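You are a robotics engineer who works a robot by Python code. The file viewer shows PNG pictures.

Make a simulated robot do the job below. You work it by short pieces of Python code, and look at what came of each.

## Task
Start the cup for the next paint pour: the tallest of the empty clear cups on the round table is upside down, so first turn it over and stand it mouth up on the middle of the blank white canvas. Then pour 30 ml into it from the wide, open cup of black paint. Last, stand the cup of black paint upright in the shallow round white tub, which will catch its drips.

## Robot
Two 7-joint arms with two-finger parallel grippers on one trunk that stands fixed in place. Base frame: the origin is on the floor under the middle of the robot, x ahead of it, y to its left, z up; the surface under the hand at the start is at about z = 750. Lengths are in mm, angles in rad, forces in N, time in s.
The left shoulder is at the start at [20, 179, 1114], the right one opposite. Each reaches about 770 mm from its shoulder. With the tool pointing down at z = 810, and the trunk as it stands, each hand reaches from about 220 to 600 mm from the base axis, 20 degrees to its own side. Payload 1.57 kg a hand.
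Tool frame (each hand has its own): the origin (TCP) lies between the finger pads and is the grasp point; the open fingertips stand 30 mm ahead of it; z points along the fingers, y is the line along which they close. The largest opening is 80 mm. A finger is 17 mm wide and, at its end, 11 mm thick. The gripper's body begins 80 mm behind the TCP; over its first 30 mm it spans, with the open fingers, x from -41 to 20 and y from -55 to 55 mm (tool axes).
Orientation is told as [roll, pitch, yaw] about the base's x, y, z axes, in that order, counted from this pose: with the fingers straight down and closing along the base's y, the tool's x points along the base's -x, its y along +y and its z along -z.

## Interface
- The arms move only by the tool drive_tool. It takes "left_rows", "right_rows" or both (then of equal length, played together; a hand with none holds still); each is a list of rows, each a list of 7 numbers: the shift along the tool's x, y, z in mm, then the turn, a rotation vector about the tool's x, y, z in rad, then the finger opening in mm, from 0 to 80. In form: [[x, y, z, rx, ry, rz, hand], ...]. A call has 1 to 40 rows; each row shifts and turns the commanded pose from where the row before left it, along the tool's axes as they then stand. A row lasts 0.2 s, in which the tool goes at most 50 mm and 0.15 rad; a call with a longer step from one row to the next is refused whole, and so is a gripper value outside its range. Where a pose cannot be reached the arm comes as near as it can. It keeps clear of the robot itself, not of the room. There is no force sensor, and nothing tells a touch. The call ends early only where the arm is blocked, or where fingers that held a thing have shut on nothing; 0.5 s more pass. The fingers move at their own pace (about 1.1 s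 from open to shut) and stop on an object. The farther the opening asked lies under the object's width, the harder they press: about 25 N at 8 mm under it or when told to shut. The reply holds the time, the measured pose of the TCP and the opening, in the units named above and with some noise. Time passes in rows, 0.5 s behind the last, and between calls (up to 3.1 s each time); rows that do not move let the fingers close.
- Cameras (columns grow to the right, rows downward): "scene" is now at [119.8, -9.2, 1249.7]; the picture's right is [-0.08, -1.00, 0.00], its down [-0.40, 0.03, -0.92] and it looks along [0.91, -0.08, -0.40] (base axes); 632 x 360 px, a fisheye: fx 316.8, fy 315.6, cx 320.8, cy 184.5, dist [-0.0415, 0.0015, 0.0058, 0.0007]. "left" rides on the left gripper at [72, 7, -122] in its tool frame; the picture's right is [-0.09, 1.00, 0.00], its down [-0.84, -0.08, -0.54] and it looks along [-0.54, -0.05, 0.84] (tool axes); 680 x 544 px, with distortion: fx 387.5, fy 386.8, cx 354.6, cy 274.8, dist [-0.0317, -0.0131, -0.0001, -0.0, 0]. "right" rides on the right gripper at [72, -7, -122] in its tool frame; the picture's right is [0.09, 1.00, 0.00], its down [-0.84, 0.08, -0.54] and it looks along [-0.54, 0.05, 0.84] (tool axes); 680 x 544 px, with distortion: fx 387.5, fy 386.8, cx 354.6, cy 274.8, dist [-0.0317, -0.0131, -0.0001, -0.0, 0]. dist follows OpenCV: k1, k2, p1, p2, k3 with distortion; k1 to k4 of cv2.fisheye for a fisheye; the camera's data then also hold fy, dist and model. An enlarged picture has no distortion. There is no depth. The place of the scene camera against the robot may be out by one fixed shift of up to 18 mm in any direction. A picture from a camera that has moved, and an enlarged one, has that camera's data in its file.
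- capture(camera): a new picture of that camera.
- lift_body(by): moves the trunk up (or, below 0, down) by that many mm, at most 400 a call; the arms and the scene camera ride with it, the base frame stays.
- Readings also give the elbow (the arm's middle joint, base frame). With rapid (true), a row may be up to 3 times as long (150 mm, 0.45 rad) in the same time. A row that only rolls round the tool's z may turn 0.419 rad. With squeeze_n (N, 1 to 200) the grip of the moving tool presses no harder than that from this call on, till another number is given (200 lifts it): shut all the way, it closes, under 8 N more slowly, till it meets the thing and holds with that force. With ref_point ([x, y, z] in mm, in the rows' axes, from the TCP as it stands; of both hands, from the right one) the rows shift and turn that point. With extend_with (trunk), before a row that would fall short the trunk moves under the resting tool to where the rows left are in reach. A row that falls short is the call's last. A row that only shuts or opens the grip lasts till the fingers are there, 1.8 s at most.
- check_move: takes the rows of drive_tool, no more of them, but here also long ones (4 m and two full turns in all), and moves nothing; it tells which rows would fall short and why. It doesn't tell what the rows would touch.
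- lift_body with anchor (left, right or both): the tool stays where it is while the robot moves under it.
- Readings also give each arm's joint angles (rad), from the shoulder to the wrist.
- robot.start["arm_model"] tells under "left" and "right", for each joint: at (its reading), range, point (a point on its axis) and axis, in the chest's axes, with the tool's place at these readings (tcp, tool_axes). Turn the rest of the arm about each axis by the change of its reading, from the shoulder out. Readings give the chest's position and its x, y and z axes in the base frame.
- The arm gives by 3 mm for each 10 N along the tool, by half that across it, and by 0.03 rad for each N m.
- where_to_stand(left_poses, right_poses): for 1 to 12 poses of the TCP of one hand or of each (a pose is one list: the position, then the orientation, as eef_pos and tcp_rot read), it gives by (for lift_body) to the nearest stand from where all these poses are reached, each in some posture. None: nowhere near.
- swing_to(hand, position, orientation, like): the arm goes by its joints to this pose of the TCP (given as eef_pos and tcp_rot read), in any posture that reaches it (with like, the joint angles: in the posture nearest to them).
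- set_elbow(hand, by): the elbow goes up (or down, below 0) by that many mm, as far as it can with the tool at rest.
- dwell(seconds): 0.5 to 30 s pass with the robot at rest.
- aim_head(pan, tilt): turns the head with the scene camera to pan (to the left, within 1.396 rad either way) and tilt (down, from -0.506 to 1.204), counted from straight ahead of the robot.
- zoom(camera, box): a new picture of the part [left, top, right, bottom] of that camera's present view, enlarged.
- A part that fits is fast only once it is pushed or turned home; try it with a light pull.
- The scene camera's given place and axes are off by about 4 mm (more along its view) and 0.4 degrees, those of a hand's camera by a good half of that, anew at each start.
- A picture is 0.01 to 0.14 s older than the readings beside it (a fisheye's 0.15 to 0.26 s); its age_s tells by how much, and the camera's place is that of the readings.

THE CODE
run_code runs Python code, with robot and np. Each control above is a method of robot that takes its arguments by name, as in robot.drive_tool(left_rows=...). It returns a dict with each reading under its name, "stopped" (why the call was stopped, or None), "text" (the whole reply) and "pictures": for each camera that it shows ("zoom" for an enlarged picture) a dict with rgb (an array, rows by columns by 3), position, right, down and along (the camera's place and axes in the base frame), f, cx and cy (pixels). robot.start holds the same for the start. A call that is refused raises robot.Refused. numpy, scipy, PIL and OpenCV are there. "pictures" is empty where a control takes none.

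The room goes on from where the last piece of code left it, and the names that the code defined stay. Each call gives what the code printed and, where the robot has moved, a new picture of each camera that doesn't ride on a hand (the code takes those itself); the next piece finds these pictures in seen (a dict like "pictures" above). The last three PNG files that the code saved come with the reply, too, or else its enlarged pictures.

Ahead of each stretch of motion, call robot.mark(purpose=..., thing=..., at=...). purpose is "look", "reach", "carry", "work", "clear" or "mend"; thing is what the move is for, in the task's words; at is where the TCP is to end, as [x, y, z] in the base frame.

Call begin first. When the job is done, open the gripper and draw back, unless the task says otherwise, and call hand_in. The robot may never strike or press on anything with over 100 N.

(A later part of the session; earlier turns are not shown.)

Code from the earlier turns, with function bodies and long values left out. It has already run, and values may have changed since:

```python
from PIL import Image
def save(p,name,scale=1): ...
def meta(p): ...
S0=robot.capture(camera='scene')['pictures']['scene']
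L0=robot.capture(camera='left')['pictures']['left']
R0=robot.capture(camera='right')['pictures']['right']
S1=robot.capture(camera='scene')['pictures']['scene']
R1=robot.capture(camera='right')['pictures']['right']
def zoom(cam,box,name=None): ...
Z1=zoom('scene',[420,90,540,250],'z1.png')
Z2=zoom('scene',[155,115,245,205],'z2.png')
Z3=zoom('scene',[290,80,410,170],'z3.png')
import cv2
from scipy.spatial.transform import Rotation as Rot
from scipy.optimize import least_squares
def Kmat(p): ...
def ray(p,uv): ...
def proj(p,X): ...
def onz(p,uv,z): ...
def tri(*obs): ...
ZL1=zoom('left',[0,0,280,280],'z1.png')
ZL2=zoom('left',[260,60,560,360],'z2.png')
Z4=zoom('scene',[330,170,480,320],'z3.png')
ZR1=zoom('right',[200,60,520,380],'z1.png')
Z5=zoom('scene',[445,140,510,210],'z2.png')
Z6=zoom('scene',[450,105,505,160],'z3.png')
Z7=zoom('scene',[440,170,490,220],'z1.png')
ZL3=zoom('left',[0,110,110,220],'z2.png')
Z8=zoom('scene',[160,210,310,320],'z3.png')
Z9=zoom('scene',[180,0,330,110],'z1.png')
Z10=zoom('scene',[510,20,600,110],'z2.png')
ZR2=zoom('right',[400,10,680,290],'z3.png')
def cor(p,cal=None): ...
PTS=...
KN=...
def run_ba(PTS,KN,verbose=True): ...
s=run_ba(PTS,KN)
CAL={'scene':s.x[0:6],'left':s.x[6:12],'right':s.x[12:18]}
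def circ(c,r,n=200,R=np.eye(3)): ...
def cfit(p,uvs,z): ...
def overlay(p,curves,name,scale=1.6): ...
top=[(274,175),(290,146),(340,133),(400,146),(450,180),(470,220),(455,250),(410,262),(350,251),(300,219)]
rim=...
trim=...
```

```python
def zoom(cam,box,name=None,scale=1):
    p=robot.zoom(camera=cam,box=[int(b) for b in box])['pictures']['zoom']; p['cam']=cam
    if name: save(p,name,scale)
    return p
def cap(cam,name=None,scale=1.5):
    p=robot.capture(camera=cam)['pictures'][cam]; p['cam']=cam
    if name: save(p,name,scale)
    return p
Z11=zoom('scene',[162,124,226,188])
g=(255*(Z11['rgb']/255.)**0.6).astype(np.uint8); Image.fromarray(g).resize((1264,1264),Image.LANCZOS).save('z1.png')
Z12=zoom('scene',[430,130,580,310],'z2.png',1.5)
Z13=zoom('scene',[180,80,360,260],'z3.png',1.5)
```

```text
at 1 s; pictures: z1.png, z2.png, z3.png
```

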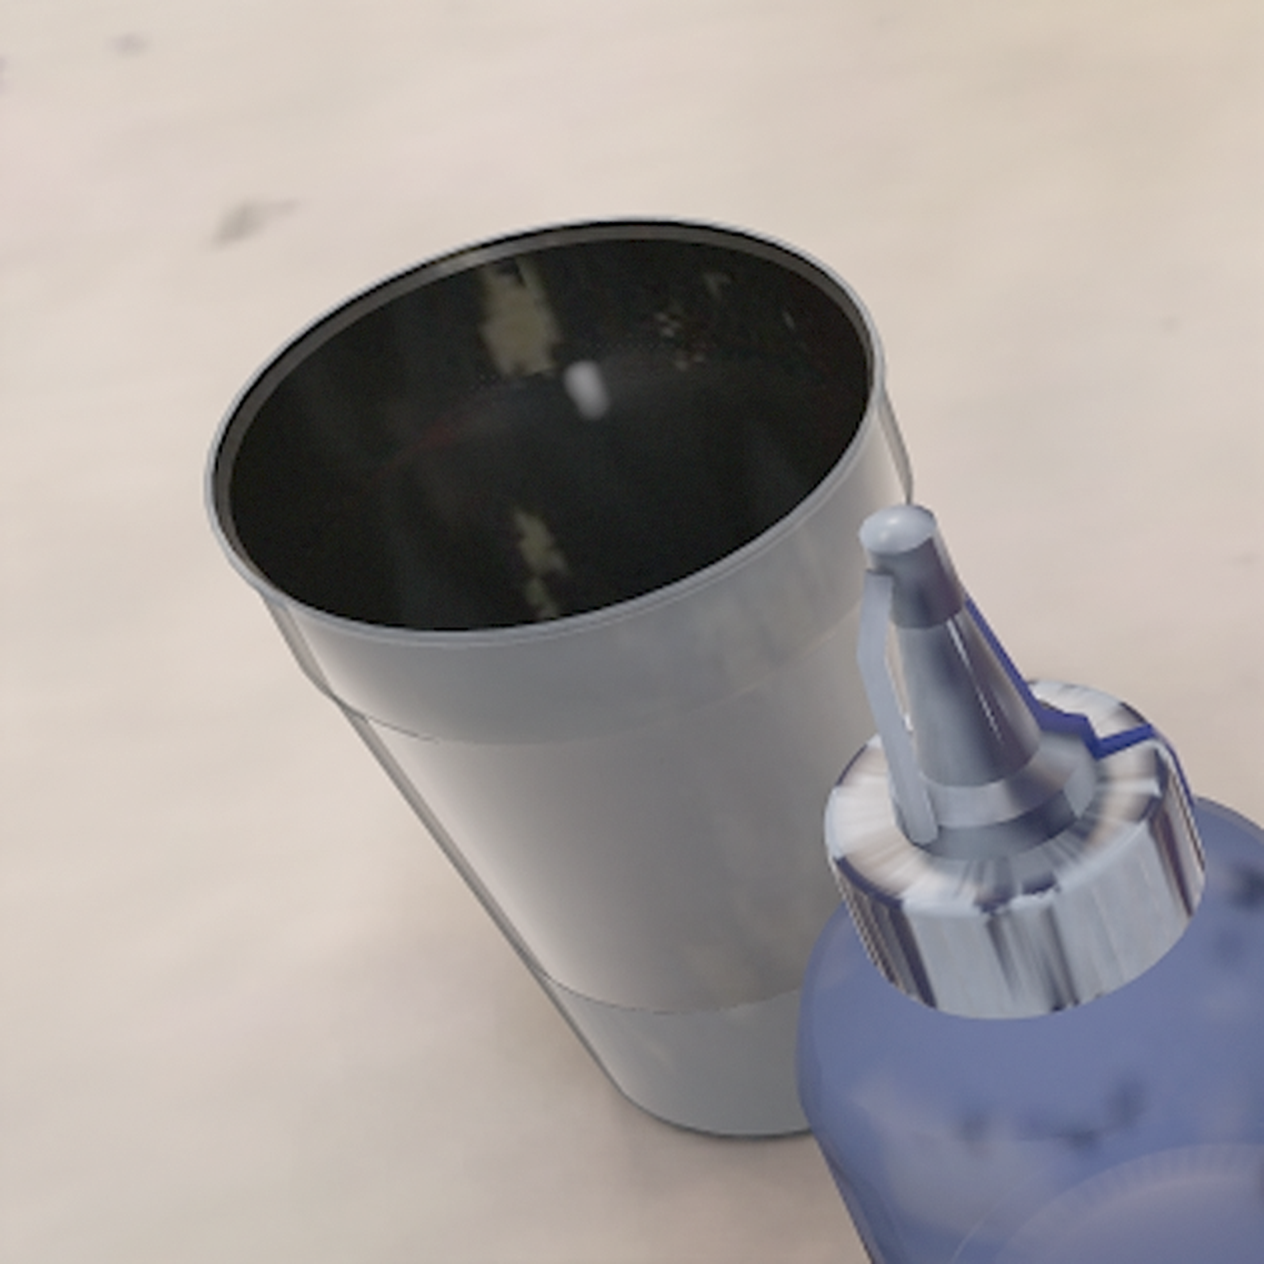

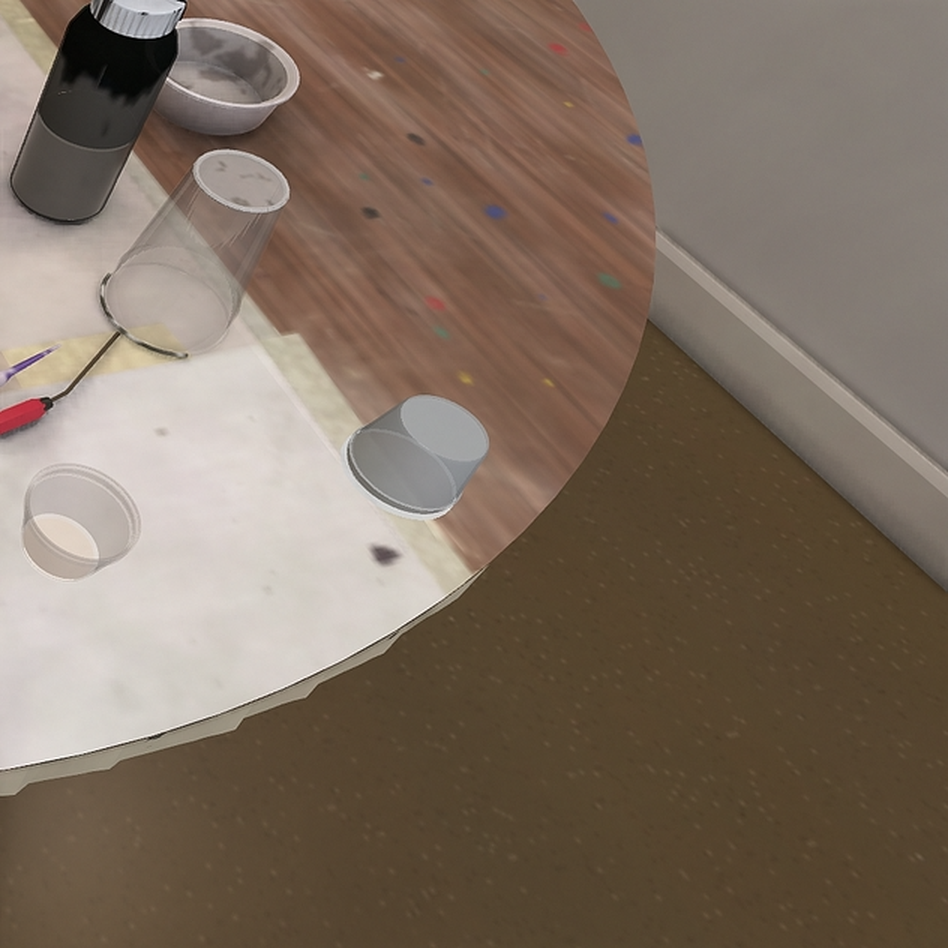

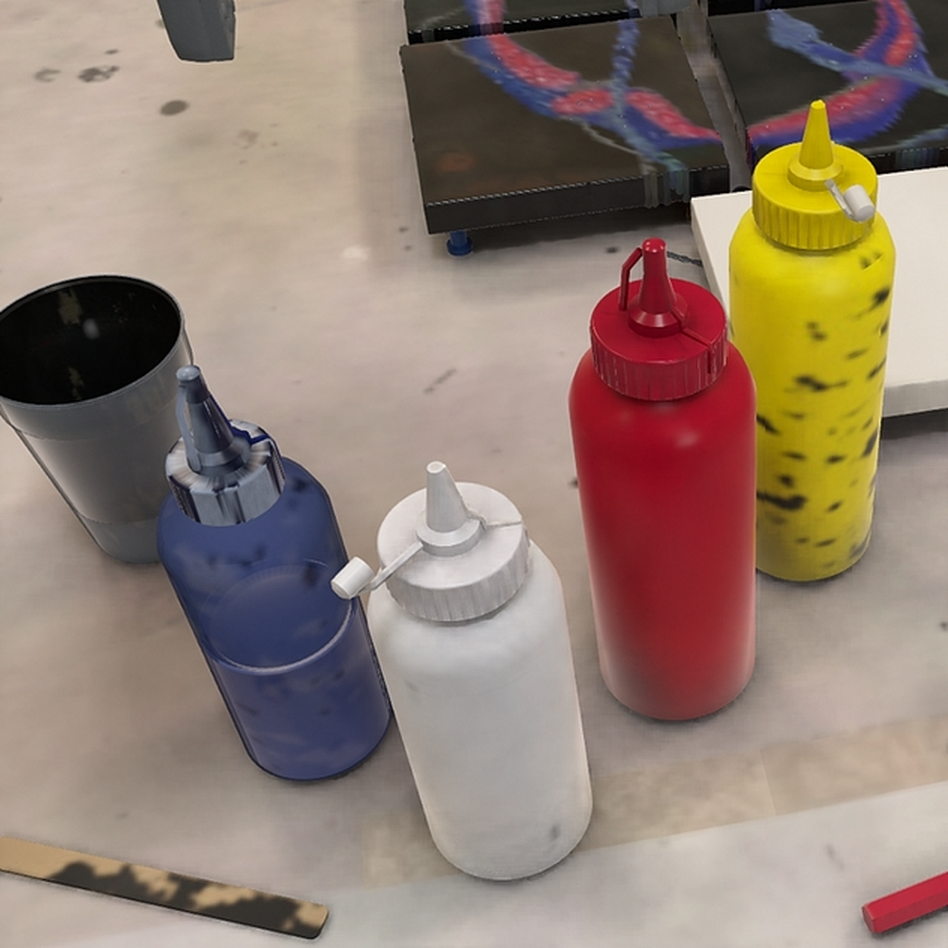

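```python
A=lambda l,s:(np.array(l,float)+.5)/s-.5
def hz(p,uv,xy):
    q=cor(p);d=ray(q,uv);o=q['position'];t=((np.array(xy)-o[:2])@d[:2])/(d[:2]@d[:2]);X=o+t*d;return X.round(1)
print('table',cfit(S1,A([(287,410),(320,530),(430,665),(600,760),(880,803),(1130,758),(1312,632),(1395,450),(1330,250),(1200,130),(400,185)],2.5),750))
for n,b,t in [('blue',[(255,762),(280,777),(310,780),(350,770),(383,738)],(189,370)),('white',[(437,850),(465,873),(505,880),(550,868),(585,835)],(436,466)),('red',[(605,685),(630,710),(675,720),(720,710),(748,683)],(653,243)),('yellow',[(760,570),(785,579),(810,581),(840,574),(865,552)],(818,103))]:
    c,e=cfit(Z13,A(b,1.5),753); print(n,c,e,hz(Z13,A(t,1.5),c[:2]))
c,e=cfit(Z12,A([(12,190),(30,212),(65,224),(95,218),(104,208)],1.5),753); print('black bottle',c,hz(Z1,(225,73),c[:2]))
c,e=cfit(Z12,A([(342,458),(355,488),(385,511),(420,520),(448,511)],1.5),750); print('small inv',c,hz(Z12,A((445,428),1.5),c[:2]))
c,e=cfit(Z12,A([(22,533),(35,563),(70,581),(98,565),(85,530),(50,513)],1.5),750); print('small',c,hz(Z12,A((83,512),1.5),c[:2]))
rim2=A([(205,485),(222,420),(280,345),(380,280),(500,231),(630,215),(750,228),(840,278),(886,365),(868,450),(800,530),(680,602),(560,637),(440,646),(330,631),(245,578)],2)
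for z in (845,848,851): print(cfit(Z11,rim2,z))
print('base',cfit(Z11,A([(622,1093),(650,1115),(690,1131),(740,1137),(800,1130)],2),750))
for z in (770,773,776,779): print('level',z,cfit(Z11,A([(545,975),(580,996),(620,1009),(680,1013),(740,1007),(795,991)],2),z))
for z in (825,828,831): print('step',z,cfit(Z11,A([(335,698),(380,724),(440,741),(520,745),(600,738),(740,694),(850,612)],2),z))
for z in (783,785,787): print('canvas',onz(cor(Z3),[(524,421),(410,215),(96,253)],z).round(1).tolist())
print('canvas lower corner',hz(Z3,(520,451),(557,-258)), 'pin',onz(cor(Z3),(469,470),751))
print('black canvas',onz(cor(Z3),[(475,182),(385,35)],785).round(1),onz(cor(Z13),A([(425,205),(400,46)],1.5),785).round(1))
```

```text
table (array([ 885.2, -242.1,  667. ]), 19.17)
blue [456.2  81.   27.1] 0.39 [456.4  80.2 926. ]
white [404.5  14.   30.1] 0.09 [404.5  13.5 924.7]
red [458.7 -55.6  30.5] 0.3 [458.7 -55.8 948.4]
yellow [ 513.8 -118.    28.7] 0.18 [ 513.9 -117.6  952.8]
black bottle [ 516.5 -373.9   27.1] [ 516.8 -373.6  922.7]
small inv [ 305.3 -444.5   24.2] [ 305.6 -444.4  790.7]
small [ 303.3 -267.7   16.8] [ 303.3 -267.7  781.5]
(array([581.4, 147.9,  38.9]), 0.78)
(array([577.5, 146.6,  38.6]), 0.78)
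(array([573.7, 145.3,  38.2]), 0.77)
base (array([576.1, 148.1,  24. ]), 0.05)
level 770 (array([584. , 149.7,  28.3]), 0.1)
level 773 (array([580.8, 148.6,  28.1]), 0.1)
level 776 (array([577.6, 147.5,  27.9]), 0.09)
level 779 (array([574.4, 146.3,  27.7]), 0.09)
step 825 (array([583.6, 148.8,  36.3]), 0.36)
step 828 (array([580. , 147.5,  36.1]), 0.36)
step 831 (array([576.3, 146.3,  35.8]), 0.35)
canvas [[560.1, -259.5, 783.0], [711.0, -258.5, 783.0], [710.8, -107.0, 783.0]]
canvas [[558.0, -258.4, 785.0], [708.2, -257.4, 785.0], [707.9, -106.6, 785.0]]
canvas [[555.8, -257.2, 787.0], [705.3, -256.2, 787.0], [705.1, -106.1, 787.0]]
canvas lower corner [ 556.5 -258.9  769.7] pin [ 568.339 -243.617  751.   ]
black canvas [[ 728.5 -296.7  785. ]
 [ 874.2 -296.1  785. ]] [[728.   20.3 785. ]
 [878.4  25.1 785. ]]
at 1 s; pictures: none, as the robot has not moved
```

```python
E=onz(cor(Z12),A([(0,770),(160,735),(300,682),(400,628),(485,568),(550,500),(610,415),(648,320),(656,230),(635,110),(575,0)],1.5),750)
print(E[:,:2].round(0).tolist(), np.linalg.norm(E[:,:2]-[423.6,-391.5],axis=1))
robot.mark(purpose="look", thing="the right gripper above the tall clear cup", at=[380,-405,1067])
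r=robot.aim_head(pan=-0.55,tilt=0.45)
S2=cap('scene')
print(proj(cor(S2),[[380,-405,1067],[380,-405,1277],[400,-8,1084],[400,-8,1294]]))
u=proj(cor(S2),[360,-405,1180]); Z14=zoom('scene',[u[0]-95,max(0,u[1]-95),u[0]+95,max(0,u[1]-95)+190],'z1.png',1.5)
u=proj(cor(S2),[380,-8,1190]); Z15=zoom('scene',[u[0]-95,0,u[0]+95,190],'z2.png',1.5)
```

```text
[[217.0, -198.0], [217.0, -268.0], [225.0, -337.0], [237.0, -395.0], [255.0, -451.0], [279.0, -507.0], [315.0, -573.0], [363.0, -642.0], [420.0, -702.0], [514.0, -777.0], [627.0, -834.0]] [282.917 240.793 205.87  186.187 179.226 185.015 211.87  258.079 310.746 396.365 486.868]
[[430.325 175.803]
 [443.475  32.764]
 [134.427 238.549]
 [ 94.695  21.   ]]
at 3 s; pictures: scene, z1.png, z2.png
```

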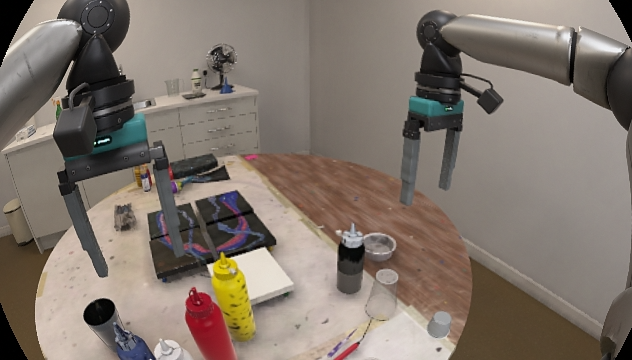

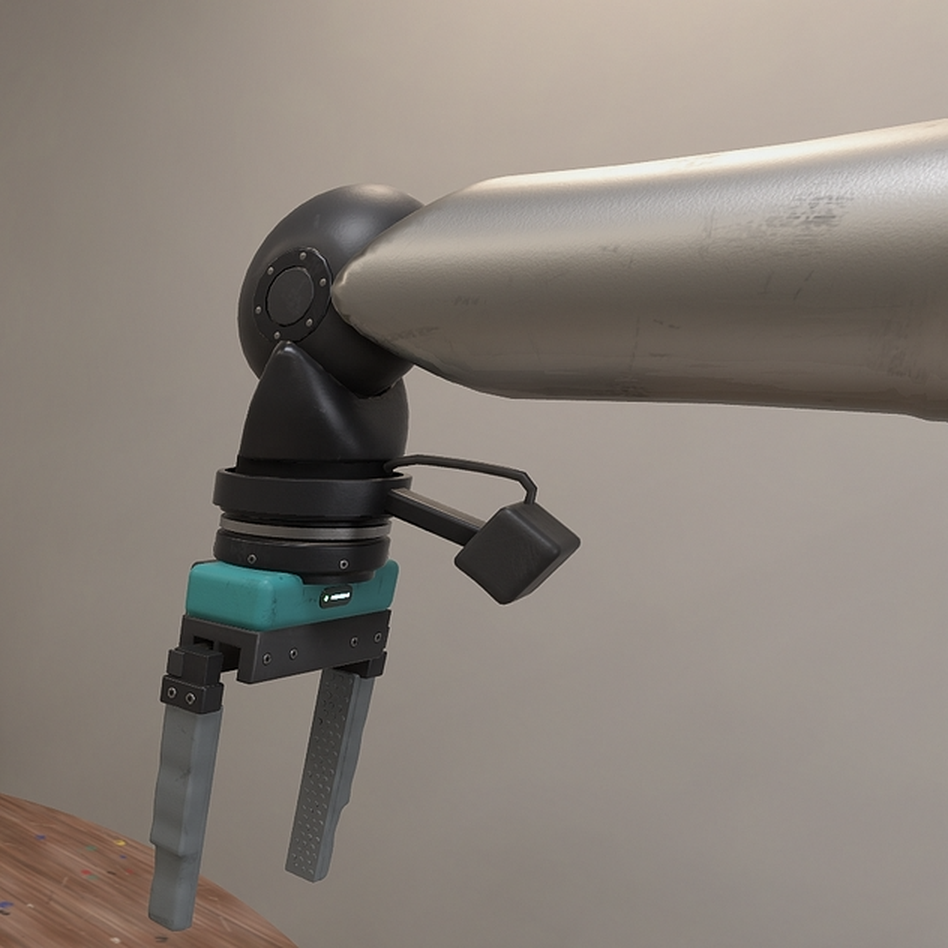

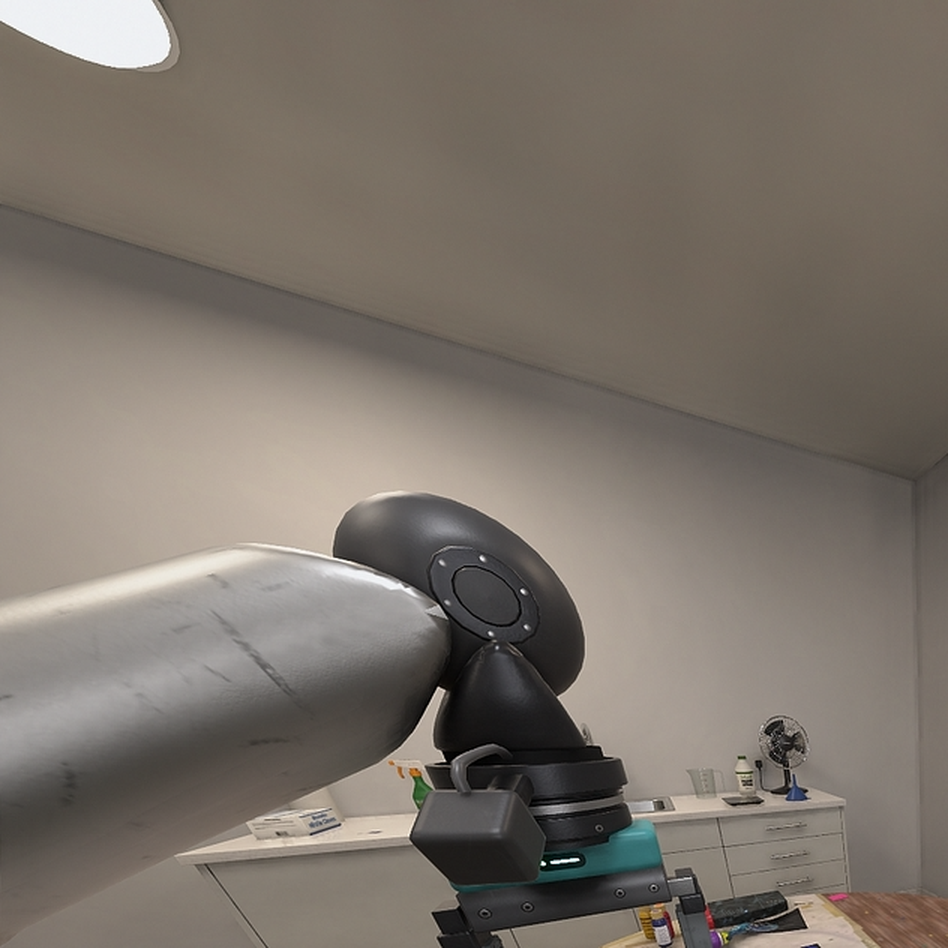

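```python
AM=robot.start['arm_model']
RB=np.diag([-1.,1,-1])
def rpy2R(r): return Rot.from_euler('xyz',r).as_matrix()@RB
def R2rpy(R): return Rot.from_matrix(R@RB).as_euler('xyz')
def rv(v): return Rot.from_rotvec(v).as_matrix()
def rod(a,t):
    K=np.array([[0,-a[2],a[1]],[a[2],0,-a[0]],[-a[1],a[0],0]]); return np.eye(3)+np.sin(t)*K+(1-np.cos(t))*K@K
AMn={h:{k:np.array(v,float) for k,v in AM[h].items()} for h in AM}
for h in AMn: AMn[h]['axis']/=np.linalg.norm(AMn[h]['axis'],axis=1,keepdims=True)
def fk(h,q,cz=1113.9):
    m=AMn[h];R=np.eye(3);t=np.array([-0.4,0.1,cz]);P=[];Ax=[]
    for i in range(7):
        p=R@m['point'][i]+t;a=R@m['axis'][i];P.append(p);Ax.append(a)
        Q=rod(a,q[i]-m['at'][i]);R=Q@R;t=Q@(t-p)+p
    return R@m['tcp']+t,R@m['tool_axes'].T,np.array(P),np.array(Ax)
ST=r
def pose(h,st=None):
    st=st or ST; return np.array(st[h+'_eef_pos'],float),rpy2R(st[h+'_tcp_rot'])
pR,RR=pose('right')
q14=cor(Z14)
def onplane(q,uv,p0,n):
    d=ray(q,uv);o=q['position'];return o+d*((p0-o)@n)/(d@n)
for n,uv,y in [('cam near-out',(560,545),7),('cam far-out',(580,541),-21),('cam low',(503,605),7),('cam in',(455,562),7),('cam top',(505,506),7),('cable',(535,487),-7),('teal a',(186,612),37),('teal b',(265,628),37),('rail a',(183,617),43),('rail b',(258,632),43),('rail c',(250,685),43),('fing a',(165,707),55),('fing b',(205,714),55)]:
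    X=onplane(q14,A(uv,1.5),pR+RR[:,1]*y,RR[:,1]); print(n,((X-pR)@RR).round(1))
W=pR-210*RR[:,2]
def dline(q,uv,X): return np.linalg.norm(np.cross(X-q['position'],ray(q,uv)))
print('ball',[dline(q14,A(u,1.5),W).round(1) for u in [(355,184),(238,305),(385,393)]])
def dll(q,uv,X,a):
    n=np.cross(ray(q,uv),a);return abs((X-q['position'])@n)/np.linalg.norm(n)
_,_,P,Ax=fk('right',ST['right_joint angles'])
print('forearm',[dll(q14,A(u,1.5),P[5],Ax[4]).round(1) for u in [(500,177),(510,398),(900,126),(900,412)]])
print('collar',[dll(q14,A(u,1.5),pR,RR[:,2]).round(1) for u in [(214,490),(411,485),(214,545),(390,545)]])
print('upper',np.linalg.norm(P[3]-P[1]),np.linalg.norm(P[5]-P[3]))
print(robot.check_move(right_rows=[[0,0,0,0,-0.5,0,80]])['text'])
```

```text
cam near-out [  97.1    7.  -135.8]
cam far-out [  89.5  -21.  -133.9]
cam low [  84.8    7.  -115.2]
cam in [  65.4    7.  -126.3]
cam top [  77.4    7.  -145.4]
cable [  77.9   -7.  -150.5]
teal a [-22.6  37.  -97.1]
teal b [ 16.6  37.  -98.2]
rail a [-18.4  43.  -96.5]
rail b [ 18.5  43.  -97.8]
rail c [ 18.7  43.  -77.7]
fing a [-11.   55.  -63.3]
fing b [  9.6  55.  -65.9]
ball [np.float64(32.2), np.float64(37.0), np.float64(37.4)]
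forearm [np.float64(29.1), np.float64(33.0), np.float64(29.5), np.float64(34.3)]
collar [np.float64(36.8), np.float64(33.1), np.float64(34.0), np.float64(30.3)]
upper 292.56187376325823 270.2886286681945
every row is in reach
at 3 s; pictures: scene
```

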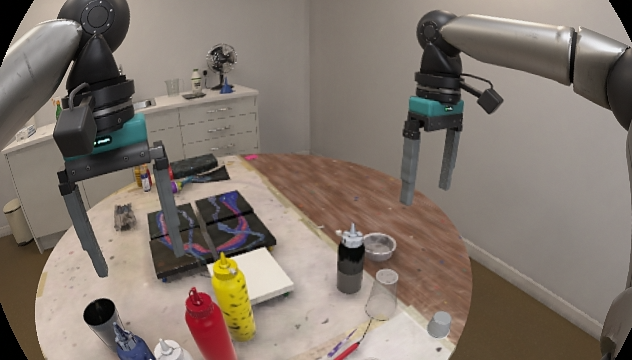

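```python
def box(x,y,z,s=8):
    g=[np.linspace(a,b,max(2,int(abs(b-a)/s)+1)) for a,b in (x,y,z)]
    G=np.stack(np.meshgrid(*g,indexing='ij'),-1); m=np.ones(G.shape[:3],bool); m[1:-1,1:-1,1:-1]=False; return G[m]
def ring(r,z,n=24):
    t=np.linspace(0,2*np.pi,n,endpoint=False);return np.stack([r*np.cos(t),r*np.sin(t),0*t+z],1)
def handpts(gap,h='right'):
    g=gap/2; sy=-7 if h=='right' else 7
    f=np.vstack([box((-8.5,8.5),(s*g,s*(g+11)),(0,30)) for s in(1,-1)]+[box((-10,10),(s*g,s*(g+15)),(-80,0)) for s in(1,-1)])
    b=np.vstack([box((-41,20),(-44,44),(-116,-78)),box((-12,12),(-g-15,g+15),(-92,-78))]+[ring(36,z) for z in(-115,-130,-150)]+[ring(30,z) for z in (-165,-180)])
    c=box((-14,14),(-15,15),(-26,1)); c=np.array([72,sy,-122])+c[:,:1]*[0.84,0,0.54]+c[:,1:2]*[0,1,0]+c[:,2:]*[-0.54,0,0.84]
    c=np.vstack([c,box((30,80),(sy-4,sy+4),(-162,-135))])
    return {'fing':f,'body':b,'cam':c}
def cylsd(P,c,r,z0,z1):
    dr=np.linalg.norm(P[:,:2]-c,axis=1)-r; dz=np.maximum(P[:,2]-z1,z0-P[:,2])
    return np.where((dr<0)&(dz<0),np.maximum(dr,dz),np.hypot(np.maximum(dr,0),np.maximum(dz,0)))
def boxsd(P,lo,hi):
    d=np.maximum(np.array(lo)-P,P-np.array(hi)); return np.linalg.norm(np.maximum(d,0),axis=1)+np.minimum(d.max(1),0)
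def bottle(c,r,zt): return lambda P:np.minimum(np.minimum(cylsd(P,c,r,750,zt-45),cylsd(P,c,24,750,zt-22)),cylsd(P,c,8,750,zt+2))
OB={'table':lambda P:cylsd(P,(880,-235),666,715,750),
'blue':bottle((456.2,81),28,926),'white':bottle((404.5,14),31,925),'red':bottle((458,-55.6),31,950),'yellow':bottle((514,-118),29.5,953),'blackb':bottle((516.5,-374),28,923),
'sm1':lambda P:cylsd(P,(305.3,-444.5),25,750,791),'sm2':lambda P:cylsd(P,(303.3,-267.7),24,750,783),
'canvas':lambda P:boxsd(P,(557,-259,750),(709,-106,785)),'bcanvas':lambda P:boxsd(P,(727,-298,750),(1040,26,787)),
'tools':lambda P:boxsd(P,(325,-360,750),(415,-95,760)),
'tub':lambda P:cylsd(P,(582,-512),46,750,779),'bcup':lambda P:cylsd(P,(577.5,147),38.6,750,848),'ccup':lambda P:cylsd(P,(423.6,-391.5),30,750,845)}
def clear(h,q,cz,gap,skip=(),extra=None,n=3):
    p,R,P,Ax=fk(h,q,cz); parts={k:(v@R.T+p,0) for k,v in handpts(gap,h).items()}
    parts['wrist']=(P[5:6],37); parts['fore']=(np.linspace(P[3],P[5],15),34); parts['elbow']=(P[3:4],48); parts['upper']=(np.linspace(P[1],P[3],10),45)
    if extra is not None: parts['held']=(extra@R.T+p,0)
    out=[(round(float(f(X).min()-r),1),k,o) for k,(X,r) in parts.items() for o,f in OB.items() if o not in skip and (k,o) not in skip]
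    return sorted(out)[:n]
def ik(h,p,R,q0,cz=1113.9,it=60,mar=0.03):
    q=np.array(q0,float); lo,hi=AMn[h]['range'].T; lo=lo+mar; hi=hi-mar
    for i in range(it):
        pp,RR_,P,Ax=fk(h,q,cz); e=np.r_[(p-pp)/200,Rot.from_matrix(R@RR_.T).as_rotvec()]
        if np.linalg.norm(e)<3e-4: break
        J=np.vstack([np.cross(Ax,pp-P).T/200,Ax.T]); w=np.ones(7)
        for _ in range(3):
            Jw=J*w; dq=w*(Jw.T@np.linalg.solve(Jw@Jw.T+2e-3*np.eye(6),e))
            bad=((q+dq<lo)&(dq<0)&(q<=lo+1e-6))|((q+dq>hi)&(dq>0)&(q>=hi-1e-6))
            if not (bad&(w>0)).any(): break
            w[bad]=0
        m=np.abs(dq).max(); q=np.clip(q+dq*min(1,0.3/max(m,1e-9)),lo,hi)
    return q,np.linalg.norm(e[:3])*200,np.linalg.norm(e[3:])
D=np.deg2rad
def toolR(yaw,pitch,roll=0):
    # roll 0: camera on top ; roll +-180: camera beneath
    y,p=D(yaw),D(pitch); z=np.array([np.cos(p)*np.cos(y),np.cos(p)*np.sin(y),-np.sin(p)]); x=np.array([np.sin(p)*np.cos(y),np.sin(p)*np.sin(y),np.cos(p)])
    return np.stack([x,np.cross(z,x),z],1)@rv([0,0,D(roll)])
rng=np.random.default_rng(0)
def iks(h,p,R,cz,n=12):
    out=[];lo,hi=AMn[h]['range'].T
    for i in range(n):
        q,e,er=ik(h,p,R,rng.uniform(lo,hi)*0.8,cz,it=120)
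        if e<0.5 and er<0.005: out.append(q)
    return out
BC=np.array([577.5,147,750.])
import time;t0=time.time()
for cz in (1114,1060):
  for pitch in (35,45,55):
    for yaw in (0,30,45,60,75):
        R=toolR(yaw,pitch); p=BC+[0,0,62]-12*R[:,2]
        Wd=np.linalg.norm(p-210*R[:,2]-[20,-179,cz])
        if Wd>563: print(cz,pitch,yaw,'far',round(Wd)); continue
        S=iks('right',p,R,cz,8)
        if not S: print(cz,pitch,yaw,'none',round(Wd)); continue
        b=max(S,key=lambda q:clear('right',q,cz,80,('bcup',))[0][0])
        print(cz,pitch,yaw,round(Wd),b.round(2),clear('right',b,cz,80,('bcup',)))
print(time.time()-t0)
```

```text
1114 35 0 527 [ 0.76 -0.37 -0.82  0.92 -0.45 -1.09 -2.11] [(-6.0, 'body', 'blue'), (13.7, 'fing', 'blue'), (37.5, 'wrist', 'blue')]
1114 35 30 496 [ 1.64 -0.15 -2.42  1.19  0.4  -0.47 -1.1 ] [(-20.3, 'body', 'blue'), (-0.6, 'fore', 'white'), (0.7, 'wrist', 'blue')]
1114 35 45 503 [ 0.98  0.1  -1.2   1.13  0.73 -0.61 -2.91] [(-22.9, 'body', 'blue'), (-6.9, 'fore', 'white'), (1.6, 'wrist', 'white')]
1114 35 60 526 [ 1.57 -0.06 -2.46  0.93 -2.35 -0.24  1.24] [(-13.7, 'fore', 'red'), (-5.5, 'wrist', 'red'), (0.0, 'body', 'blue')]
1114 35 75 560 [ 1.21 -0.09 -1.4   0.39 -0.93  0.81 -1.34] [(-24.6, 'fore', 'red'), (17.1, 'body', 'blue'), (17.4, 'wrist', 'red')]
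1114 45 0 536 [ 1.16 -0.27 -1.44  0.81 -2.77  1.15  1.28] [(-5.9, 'body', 'blue'), (22.4, 'fing', 'blue'), (40.5, 'fore', 'blue')]
1114 45 30 510 [ 1.28  0.01 -1.65  1.07 -2.38  0.76  0.89] [(-11.3, 'body', 'blue'), (5.5, 'wrist', 'blue'), (8.5, 'fore', 'blue')]
1114 45 45 516 [ 0.8  -0.2  -0.55  1.02  0.43 -1.03  2.92] [(-10.7, 'body', 'blue'), (0.1, 'fore', 'white'), (19.0, 'wrist', 'blue')]
1114 45 60 535 [ 0.85 -0.37 -0.06  0.83  0.36 -1.15  2.31] [(0.1, 'body', 'blue'), (11.1, 'fore', 'white'), (11.2, 'fore', 'red')]
1114 45 75 far 564
1114 55 0 553 [ 1.19 -0.37 -1.25  0.57  0.49 -1.15 -2.11] [(2.2, 'body', 'blue'), (33.3, 'fing', 'blue'), (42.4, 'fing', 'table')]
1114 55 30 532 [ 1.15 -0.13 -1.22  0.86  0.74 -1.02 -2.68] [(5.0, 'body', 'blue'), (28.9, 'wrist', 'blue'), (31.9, 'fore', 'blue')]
1114 55 45 537 [ 1.66 -0.23 -2.48  0.8  -0.73  0.42 -0.05] [(1.6, 'body', 'blue'), (35.9, 'wrist', 'blue'), (38.9, 'fore', 'blue')]
1114 55 60 552 [ 1.35 -0.12 -1.62  0.59 -1.42  0.8  -0.45] [(6.1, 'body', 'blue'), (31.4, 'fing', 'blue'), (36.8, 'fore', 'red')]
1114 55 75 far 575
1060 35 0 512 [ 1.46 -0.21 -1.88  1.06  0.59 -1.17 -1.47] [(-6.0, 'body', 'blue'), (13.7, 'fing', 'blue'), (36.0, 'fore', 'white')]
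1060 35 30 479 [ 1.41  0.1  -1.76  1.3  -2.6   0.74  1.23] [(-20.3, 'body', 'blue'), (-12.1, 'fore', 'white'), (0.7, 'wrist', 'blue')]
1060 35 45 487 [ 1.42  0.17 -1.78  1.25 -2.27  0.45  0.77] [(-22.9, 'body', 'blue'), (-1.0, 'fore', 'white'), (1.2, 'fore', 'red')]
1060 35 60 511 [ 1.61  0.09 -2.17  1.07  2.73 -0.19  2.25] [(-20.8, 'fore', 'red'), (-5.5, 'wrist', 'red'), (0.0, 'body', 'blue')]
1060 35 75 546 [ 1.61 -0.09 -2.5   0.69  0.45  0.66 -1.62] [(-15.0, 'fore', 'red'), (17.1, 'body', 'blue'), (17.4, 'wrist', 'red')]
1060 45 0 524 [ 1.74 -0.37 -2.33  0.94 -1.83  0.86  1.63] [(-5.9, 'body', 'blue'), (22.4, 'fing', 'blue'), (41.5, 'wrist', 'blue')]
1060 45 30 497 [ 1.89 -0.24 -2.54  1.18  1.32 -0.29 -1.74] [(-11.3, 'body', 'blue'), (5.5, 'wrist', 'blue'), (8.5, 'fore', 'blue')]
1060 45 45 504 [ 0.84 -0.24 -0.46  1.12 -2.77  1.2  -0.22] [(-12.5, 'fore', 'white'), (-10.7, 'body', 'blue'), (19.0, 'wrist', 'blue')]
1060 45 60 523 [ 1.78 -0.12 -2.52  0.95  0.09  0.34 -1.02] [(0.1, 'body', 'blue'), (18.9, 'fore', 'red'), (20.8, 'fing', 'blue')]
1060 45 75 553 [ 1.39 -0.05 -1.56  0.57 -1.06  0.88 -0.95] [(-3.8, 'fore', 'red'), (18.9, 'body', 'blue'), (22.6, 'fing', 'blue')]
1060 55 0 544 [ 1.17 -0.37 -0.96  0.72  0.27 -1.34 -2.22] [(2.2, 'body', 'blue'), (33.3, 'fing', 'blue'), (40.3, 'fore', 'white')]
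1060 55 30 523 [ 1.   -0.27 -0.65  0.96 -2.83  1.3   0.21] [(5.0, 'body', 'blue'), (9.1, 'fore', 'white'), (26.3, 'fore', 'blue')]
1060 55 45 528 [ 1.37 -0.03 -1.43  0.91 -1.92  0.95  0.17] [(1.6, 'body', 'blue'), (31.5, 'fore', 'red'), (36.0, 'wrist', 'blue')]
1060 55 60 543 [ 1.15 -0.19 -0.73  0.73  0.85 -1.21  2.7 ] [(6.1, 'body', 'blue'), (17.1, 'fore', 'red'), (29.5, 'fore', 'white')]
1060 55 75 far 566
4.3703131675720215
at 3 s; pictures: none, as the robot has not moved
```

```python
def rows_between(poses,gaps):
    rows=[]
    for (p0,R0_),(p1,R1_),g in zip(poses[:-1],poses[1:],gaps):
        rows.append([float(v) for v in np.r_[R0_.T@(p1-p0),Rot.from_matrix(R0_.T@R1_).as_rotvec(),g]])
    return rows
CC=np.array([423.6,-391.5,750.]); CV=np.array([632.5,-182.3,785.]); HC=94.5
def tcp_at(X,R,d): return (np.array(X,float)-d*R[:,2],R)
def follow(h,poses,q0,cz,sub=6):
    Q=[np.array(q0,float)];E=[]
    q=Q[0]
    for (p0,R0_),(p1,R1_) in zip(poses[:-1],poses[1:]):
        w=Rot.from_matrix(R0_.T@R1_).as_rotvec(); n=max(1,int(max(np.linalg.norm(w)/0.06,np.linalg.norm(p1-p0)/20))); em=0
        for s in np.linspace(0,1,n+1)[1:]:
            q,e,er=ik(h,p0+s*(p1-p0),R0_@rv(w*s),q,cz); em=max(em,e+200*er)
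        Q.append(q);E.append(em)
    return Q[1:],E
a=18;h1=60;d=14
for sg in (1,-1):
    seq=[pose('right'),tcp_at(CC+[-15,0,160],toolR(-12,a,180),d),tcp_at(CC+[0,0,h1],toolR(-12,a,180),d),tcp_at(CC+[0,0,h1+70],toolR(-12,a,180),d),
     tcp_at([430,-360,920],toolR(-5,a,sg*120),d),tcp_at([450,-320,930],toolR(5,15,sg*60),d),tcp_at([500,-265,920],toolR(15,10,0),d),tcp_at(CV+[0,0,90],toolR(22,0,0),d),tcp_at(CV+[0,0,HC-h1],toolR(22,0,0),d)]
    rows=rows_between(seq,[80]*20)
    c=robot.check_move(right_rows=rows); print(sg,c)
    Q,E=follow('right',seq,ST['right_joint angles'],1113.9)
    for q,e in zip(Q,E): print(q.round(2),round(e,1),clear('right',q,1113.9,70,('ccup',)))
```

```text
1 {'stopped': None, 'text': 'every row is in reach', 'every row is in reach': '', 'pictures': {}}
[-0.37  0.5   0.5   2.3   0.42 -0.83  0.26] 0.1 [(61.4, 'fing', 'blackb'), (94.7, 'cam', 'sm1'), (110.8, 'cam', 'sm2')]
[-0.36  0.39  0.35  2.01  0.33 -0.5   0.16] 0.0 [(13.4, 'cam', 'table'), (29.9, 'body', 'sm1'), (36.1, 'fing', 'sm1')]
[-0.33  0.46  0.43  2.2   0.37 -0.74  0.22] 0.0 [(41.7, 'fing', 'blackb'), (66.1, 'cam', 'sm1'), (83.4, 'cam', 'table')]
[-0.53  0.95  0.36  2.28  0.22 -0.67 -0.22] 0.0 [(56.6, 'fing', 'blackb'), (114.5, 'fing', 'tools'), (122.5, 'cam', 'sm1')]
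[-0.64  1.3   0.27  2.24 -0.15 -0.49 -0.68] 0.0 [(37.1, 'fing', 'blackb'), (120.9, 'body', 'sm2'), (127.4, 'fing', 'tools')]
[ 0.18  1.29 -0.58  2.05 -0.47 -0.36 -1.47] 0.0 [(37.5, 'fing', 'blackb'), (70.1, 'fing', 'yellow'), (79.5, 'body', 'blackb')]
[ 0.49  0.56 -0.52  1.31 -0.71  0.11 -1.74] 0.1 [(24.5, 'fing', 'yellow'), (24.9, 'body', 'yellow'), (49.0, 'body', 'canvas')]
[ 0.44  0.36 -0.3   1.09 -0.76  0.32 -1.95] 0.1 [(-3.6, 'body', 'canvas'), (22.9, 'fore', 'sm2'), (23.3, 'wrist', 'tools')]
-1 {'stopped': None, 'text': 'every row is in reach', 'every row is in reach': '', 'pictures': {}}
[-0.37  0.5   0.5   2.3   0.42 -0.83  0.26] 0.1 [(61.4, 'fing', 'blackb'), (94.7, 'cam', 'sm1'), (110.8, 'cam', 'sm2')]
[-0.36  0.39  0.35  2.01  0.33 -0.5   0.16] 0.0 [(13.4, 'cam', 'table'), (29.9, 'body', 'sm1'), (36.1, 'fing', 'sm1')]
[-0.33  0.46  0.43  2.2   0.37 -0.74  0.22] 0.0 [(41.7, 'fing', 'blackb'), (66.1, 'cam', 'sm1'), (83.4, 'cam', 'table')]
[-0.09  0.2   0.59  2.28  0.61 -1.08  0.8 ] 0.0 [(54.9, 'fing', 'blackb'), (115.2, 'fing', 'tools'), (118.7, 'cam', 'sm2')]
[ 0.15 -0.06  0.72  2.24  0.73 -1.31  1.43] 0.0 [(51.5, 'fing', 'blackb'), (104.7, 'elbow', 'table'), (107.7, 'upper', 'table')]
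[ 0.4  -0.31  0.85  2.05  0.73 -1.42  2.08] 0.0 [(37.5, 'fing', 'blackb'), (70.1, 'fing', 'yellow'), (79.5, 'body', 'blackb')]
[ 0.61 -0.28  0.79  1.31  0.95 -1.02  1.61] 0.0 [(24.5, 'fing', 'yellow'), (24.9, 'body', 'yellow'), (49.0, 'body', 'canvas')]
[ 0.6  -0.22  0.84  1.09  1.1  -0.97  1.38] 0.0 [(-3.7, 'body', 'canvas'), (23.3, 'wrist', 'tools'), (24.5, 'fing', 'canvas')]
at 3 s; pictures: scene
```

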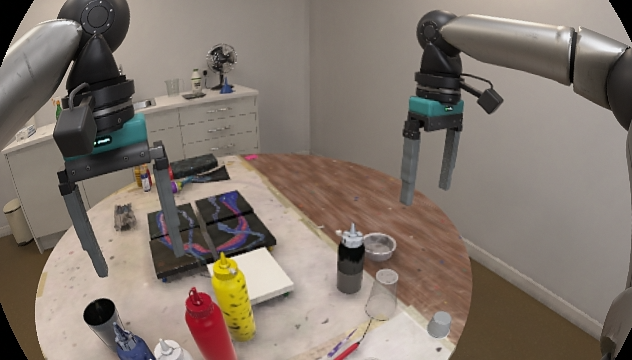

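```python
HO=np.array([520,20,990.])
for roll,pitch,mid in ((180,33,None),(0,22,90),(0,22,-90)):
  for yaw in (-35,-50):
    R=toolR(yaw,pitch,roll)
    seq=[pose('left')]+([tcp_at([450,100,1050],toolR(yaw/2,55,mid),0)] if mid else [])+[tcp_at(BC+[0,0,130],R,100),tcp_at(BC+[0,0,25],R,80),tcp_at(BC+[0,0,25],R,14),tcp_at(BC+[0,0,240],R,14),tcp_at(HO+[0,0,25],toolR(-50,pitch,roll),14)]
    print(roll,pitch,mid,yaw,robot.check_move(left_rows=rows_between(seq,[80]*20))['text'])
    Q,E=follow('left',seq,ST['left_joint angles'],1113.9)
    for q,e in zip(Q,E): print('  ',q.round(2),round(e,1),clear('left',q,1113.9,80,('bcup',)))
qR=np.array([0.44,0.36,-0.3,1.09,-0.76,0.32,-1.95])
pR_=25
G=toolR(0,pR_,0); Gp=np.array([0,0,56])-14*G[:,2]  # grasp in cup frame
def cup2tcp(o,Rc): return (o+Rc@Gp,Rc@G)
def Rz(a): return rv([0,0,D(a)])
def pourpose(head,pd,tilt,lip):
    u=np.array([np.cos(D(pd)),np.sin(D(pd)),0]); T=rv(np.cross([0,0,1],u)*D(tilt)); return cup2tcp(np.array(lip)-T@(38.5*u+[0,0,98]),T@Rz(head))
for head,pd in ((40,90),(40,110),(45,135),(30,90)):
    u=np.array([np.cos(D(pd)),np.sin(D(pd)),0]);lip=CV+[0,0,HC+14]-8*u
    seq=[tcp_at(CV+[0,0,35],toolR(22,0,0),14),tcp_at([540,-220,900],toolR(22,10,0),0),tcp_at([470,-150,1050],toolR(40,25,0),0),cup2tcp(HO,Rz(45)),cup2tcp(np.array([600,-220,990]),Rz(head)),pourpose(head,pd,30,lip+[0,0,50]),pourpose(head,pd,65,lip),pourpose(head,pd,85,lip),pourpose(head,pd,30,lip+[0,0,50]),cup2tcp(np.array([600,-374,950]),Rz(5)),cup2tcp(np.array([582,-512,850]),Rz(-12)),cup2tcp(np.array([582,-512,752]),Rz(-12))]
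    Q,E=follow('right',seq,qR,1113.9); print(head,pd)
    for q,e in zip(Q,E): print('  ',q.round(2),round(e,1),clear('right',q,1113.9,62,('bcup','ccup')))
```

```text
4.8, 'fing', 'blue'), (107.9, 'fing', 'white'), (152.1, 'fing', 'red')]
   [ 0.69  1.1  -0.77  1.58  2.14 -0.64  2.1 ] 0.0 [(67.8, 'fing', 'blue'), (141.9, 'body', 'blue'), (147.2, 'fing', 'white')]
   [ 0.55  0.86 -0.73  1.29  2.19 -0.65  1.76] 0.0 [(35.9, 'fing', 'table'), (46.2, 'body', 'table'), (57.8, 'fing', 'blue')]
   [ 0.67  0.65 -0.79  1.07  2.13 -0.65  1.72] 0.0 [(11.1, 'fing', 'table'), (21.5, 'body', 'table'), (52.3, 'fing', 'blue')]
   [ 1.08  0.95 -0.98  1.52  1.91 -0.67  2.47] 0.0 [(93.3, 'fing', 'blue'), (123.8, 'body', 'blue'), (161.8, 'fing', 'white')]
   [ 0.69  0.4  -0.34  1.92  1.01 -1.19  2.97] 0.1 [(61.8, 'fing', 'red'), (83.6, 'body', 'blue'), (97.9, 'body', 'white')]
0 22 -90 -35 every row is in reach
   [ 1.65  0.82 -1.27  2.06  1.3  -1.5  -0.65] 0.0 [(74.1, 'fing', 'blue'), (105.4, 'fing', 'white'), (150.1, 'fing', 'red')]
   [ 1.4   1.27 -1.78  1.92  0.47 -0.08 -2.2 ] 0.0 [(48.2, 'fing', 'blue'), (108.7, 'body', 'blue'), (127.5, 'fing', 'white')]
   [ 0.76  1.05 -1.27  1.62  0.2   0.01 -2.2 ] 0.1 [(35.9, 'fing', 'table'), (41.2, 'fing', 'blue'), (46.2, 'body', 'table')]
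   [ 0.87  0.82 -1.37  1.35  0.2   0.05 -2.2 ] 0.0 [(11.1, 'fing', 'table'), (21.5, 'body', 'table'), (40.6, 'fing', 'blue')]
   [ 1.91  0.99 -2.17  1.77  0.66 -0.1  -2.07] 0.0 [(92.5, 'fing', 'blue'), (99.7, 'body', 'blue'), (159.7, 'fing', 'white')]
   [ 1.95  0.83 -2.11  1.92  0.68 -0.13 -2.05] 0.0 [(61.8, 'fing', 'red'), (83.6, 'body', 'blue'), (97.9, 'body', 'white')]
0 22 -90 -50 every row is in reach
   [ 1.61  0.85 -1.23  2.05  1.35 -1.45 -0.82] 0.0 [(74.8, 'fing', 'blue'), (107.9, 'fing', 'white'), (152.1, 'fing', 'red')]
   [ 1.93  1.05 -2.51  1.58  0.58  0.49 -2.19] 21.0 [(67.8, 'fing', 'blue'), (141.9, 'body', 'blue'), (147.2, 'fing', 'white')]
   [ 1.45  0.9  -2.27  1.29  0.76  0.59 -2.46] 0.0 [(35.9, 'fing', 'table'), (46.2, 'body', 'table'), (57.8, 'fing', 'blue')]
   [ 1.34  0.68 -2.22  1.07  0.82  0.59 -2.43] 0.0 [(11.1, 'fing', 'table'), (21.5, 'body', 'table'), (52.3, 'fing', 'blue')]
   [ 2.08  0.82 -2.54  1.52  0.64  0.43 -1.99] 0.1 [(93.2, 'fing', 'blue'), (123.7, 'body', 'blue'), (161.8, 'fing', 'white')]
   [ 1.94  0.84 -2.1   1.92  0.72 -0.13 -2.09] 0.0 [(61.8, 'fing', 'red'), (83.6, 'body', 'blue'), (97.9, 'body', 'white')]
40 90
   [ 0.61  1.1  -0.97  1.81 -0.47 -0.23 -1.5 ] 0.1 [(30.2, 'fing', 'yellow'), (62.1, 'body', 'blackb'), (64.1, 'fing', 'blackb')]
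   [ 2.23  1.24 -2.23  2.14  1.38 -0.33 -2.76] 0.1 [(81.6, 'fing', 'yellow'), (86.9, 'fing', 'red'), (159.1, 'fing', 'white')]
   [ 1.92  0.73 -1.91  1.95  0.88 -0.43 -2.13] 0.0 [(95.7, 'body', 'red'), (101.5, 'body', 'yellow'), (111.0, 'fing', 'blue')]
   [ 2.23  0.89 -2.53  1.44  0.13  0.41 -1.39] 0.1 [(113.7, 'fing', 'yellow'), (135.5, 'body', 'blackb'), (156.8, 'body', 'yellow')]
   [ 2.01  0.71 -2.54  1.32 -0.66  0.23 -0.95] 0.1 [(80.5, 'body', 'blackb'), (95.6, 'fing', 'yellow'), (105.1, 'body', 'yellow')]
   [ 2.02  0.52 -2.54  1.43 -2.    0.58  0.11] 0.1 [(58.7, 'cam', 'yellow'), (64.4, 'body', 'yellow'), (71.2, 'fing', 'yellow')]
   [ 2.01  0.37 -2.54  1.43 -2.09  0.87  0.08] 0.0 [(36.4, 'cam', 'yellow'), (43.4, 'body', 'yellow'), (54.5, 'fing', 'yellow')]
   [ 1.82  0.84 -2.15  1.32 -1.26  0.39 -0.58] 0.1 [(80.5, 'body', 'blackb'), (95.6, 'fing', 'yellow'), (105.0, 'body', 'yellow')]
   [ 2.02  1.21 -2.21  1.58 -2.12  0.3   0.78] 0.1 [(83.3, 'body', 'blackb'), (97.7, 'fing', 'blackb'), (171.4, 'wrist', 'blackb')]
   [ 1.5   1.27 -1.89  1.31 -2.74  0.23  1.34] 0.1 [(54.2, 'body', 'blackb'), (60.8, 'fing', 'blackb'), (112.5, 'fing', 'tub')]
   [ 0.74  1.08 -1.03  1.06 -2.83  0.14  1.09] 0.1 [(14.6, 'fing', 'tub'), (43.6, 'fing', 'table'), (47.4, 'body', 'blackb')]
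40 110
   [ 0.61  1.1  -0.97  1.81 -0.47 -0.23 -1.5 ] 0.1 [(30.2, 'fing', 'yellow'), (62.1, 'body', 'blackb'), (64.1, 'fing', 'blackb')]
   [ 2.23  1.24 -2.23  2.14  1.38 -0.33 -2.76] 0.1 [(81.6, 'fing', 'yellow'), (86.9, 'fing', 'red'), (159.1, 'fing', 'white')]
   [ 1.92  0.73 -1.91  1.95  0.88 -0.43 -2.13] 0.0 [(95.7, 'body', 'red'), (101.5, 'body', 'yellow'), (111.0, 'fing', 'blue')]
   [ 2.23  0.89 -2.53  1.44  0.13  0.41 -1.39] 0.1 [(113.7, 'fing', 'yellow'), (135.5, 'body', 'blackb'), (156.8, 'body', 'yellow')]
   [ 1.87  0.76 -2.4   1.27 -0.04  0.11 -1.72] 0.0 [(71.2, 'body', 'blackb'), (95.1, 'wrist', 'blackb'), (98.1, 'fore', 'blackb')]
   [ 1.91  0.64 -2.54  1.47  0.11 -0.44 -2.25] 0.1 [(38.4, 'cam', 'yellow'), (74.5, 'body', 'yellow'), (76.5, 'body', 'blackb')]
   [ 1.92  0.58 -2.54  1.57  0.11 -0.75 -2.51] 0.1 [(0.2, 'cam', 'yellow'), (55.6, 'body', 'yellow'), (65.8, 'cam', 'red')]
   [ 1.92  0.72 -2.51  1.27  0.51  0.13 -2.21] 0.0 [(71.2, 'body', 'blackb'), (95.1, 'wrist', 'blackb'), (98.1, 'fore', 'blackb')]
   [ 2.24  1.13 -2.54  1.58  0.83 -0.2  -2.05] 0.1 [(83.3, 'body', 'blackb'), (97.7, 'fing', 'blackb'), (171.3, 'wrist', 'blackb')]
   [ 1.6   1.25 -2.03  1.31  0.29 -0.21 -1.64] 0.0 [(54.2, 'body', 'blackb'), (60.8, 'fing', 'blackb'), (112.5, 'fing', 'tub')]
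   [ 0.94  1.11 -1.39  1.06 -0.29 -0.14 -1.26] 0.0 [(14.5, 'fing', 'tub'), (43.5, 'fing', 'table'), (47.4, 'body', 'blackb')]
45 135
   [ 0.61  1.1  -0.97  1.81 -0.47 -0.23 -1.5 ] 0.1 [(30.2, 'fing', 'yellow'), (62.1, 'body', 'blackb'), (64.1, 'fing', 'blackb')]
   [ 2.23  1.24 -2.23  2.14  1.38 -0.33 -2.76] 0.1 [(81.6, 'fing', 'yellow'), (86.9, 'fing', 'red'), (159.1, 'fing', 'white')]
   [ 1.92  0.73 -1.91  1.95  0.88 -0.43 -2.13] 0.0 [(95.7, 'body', 'red'), (101.5, 'body', 'yellow'), (111.0, 'fing', 'blue')]
   [ 2.19  0.86 -2.53  1.34  0.19  0.56 -1.48] 0.1 [(112.8, 'fing', 'yellow'), (136.4, 'body', 'blackb'), (163.8, 'body', 'yellow')]
   [ 1.57  0.77 -2.01  1.02  0.18  0.32 -2.2 ] 0.0 [(52.7, 'wrist', 'blackb'), (55.4, 'body', 'blackb'), (55.7, 'fore', 'blackb')]
   [ 1.04  0.8  -1.23  1.17 -0.12  0.05 -2.95] 0.0 [(36.6, 'wrist', 'blackb'), (39.6, 'fore', 'blackb'), (39.7, 'body', 'blackb')]
   [ 0.78  0.71 -0.8   1.24 -0.69  0.05 -2.97] 0.0 [(35.6, 'cam', 'yellow'), (43.0, 'wrist', 'blackb'), (46.0, 'fore', 'blackb')]
   [ 1.51  0.78 -1.89  1.02 -0.04  0.32 -2.06] 0.0 [(52.7, 'wrist', 'blackb'), (55.4, 'body', 'blackb'), (55.7, 'fore', 'blackb')]
   [ 2.24  1.13 -2.54  1.58  0.83 -0.2  -2.05] 0.1 [(83.3, 'body', 'blackb'), (97.7, 'fing', 'blackb'), (171.3, 'wrist', 'blackb')]
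   [ 1.6   1.25 -2.03  1.31  0.29 -0.21 -1.64] 0.0 [(54.2, 'body', 'blackb'), (60.8, 'fing', 'blackb'), (112.5, 'fing', 'tub')]
   [ 0.94  1.11 -1.39  1.06 -0.29 -0.14 -1.26] 0.0 [(14.5, 'fing', 'tub'), (43.5, 'fing', 'table'), (47.4, 'body', 'blackb')]
30 90
   [ 0.61  1.1  -0.97  1.81 -0.47 -0.23 -1.5 ] 0.1 [(30.2, 'fing', 'yellow'), (62.1, 'body', 'blackb'), (64.1, 'fing', 'blackb')]
   [ 2.23  1.24 -2.23  2.14  1.38 -0.33 -2.76] 0.1 [(81.6, 'fing', 'yellow'), (86.9, 'fing', 'red'), (159.1, 'fing', 'white')]
   [ 1.92  0.73 -1.91  1.95  0.88 -0.43 -2.13] 0.0 [(95.7, 'body', 'red'), (101.5, 'body', 'yellow'), (111.0, 'fing', 'blue')]
   [ 1.95  1.08 -1.99  1.66  1.57 -0.33 -2.97] 12.4 [(114.1, 'fing', 'yellow'), (136.7, 'body', 'yellow'), (137.8, 'body', 'blackb')]
   [ 1.95  0.8  -2.38  1.47  1.03 -0.27 -2.69] 11.0 [(78.8, 'body', 'blackb'), (87.2, 'fing', 'yellow'), (89.4, 'body', 'yellow')]
   [ 1.94  0.59 -2.42  1.53  0.72 -0.75 -2.67] 0.0 [(43.9, 'cam', 'yellow'), (50.0, 'body', 'yellow'), (61.8, 'fing', 'yellow')]
   [ 1.96  0.41 -2.5   1.52  0.73 -0.99 -2.77] 0.0 [(19.2, 'cam', 'yellow'), (29.9, 'body', 'yellow'), (49.5, 'fing', 'yellow')]
   [ 1.94  0.81 -2.36  1.47  1.04 -0.28 -2.71] 0.0 [(78.8, 'body', 'blackb'), (87.2, 'fing', 'yellow'), (89.4, 'body', 'yellow')]
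   [ 1.99  1.22 -2.17  1.58  1.03 -0.32 -2.39] 0.0 [(83.3, 'body', 'blackb'), (97.7, 'fing', 'blackb'), (171.4, 'wrist', 'blackb')]
   [ 1.49  1.27 -1.87  1.31  0.41 -0.23 -1.81] 0.1 [(54.2, 'body', 'blackb'), (60.8, 'fing', 'blackb'), (112.5, 'fing', 'tub')]
   [ 0.89  1.11 -1.3   1.06 -0.15 -0.14 -1.45] 0.0 [(14.5, 'fing', 'tub'), (43.5, 'fing', 'table'), (47.4, 'body', 'blackb')]
at 3 s; pictures: scene
```

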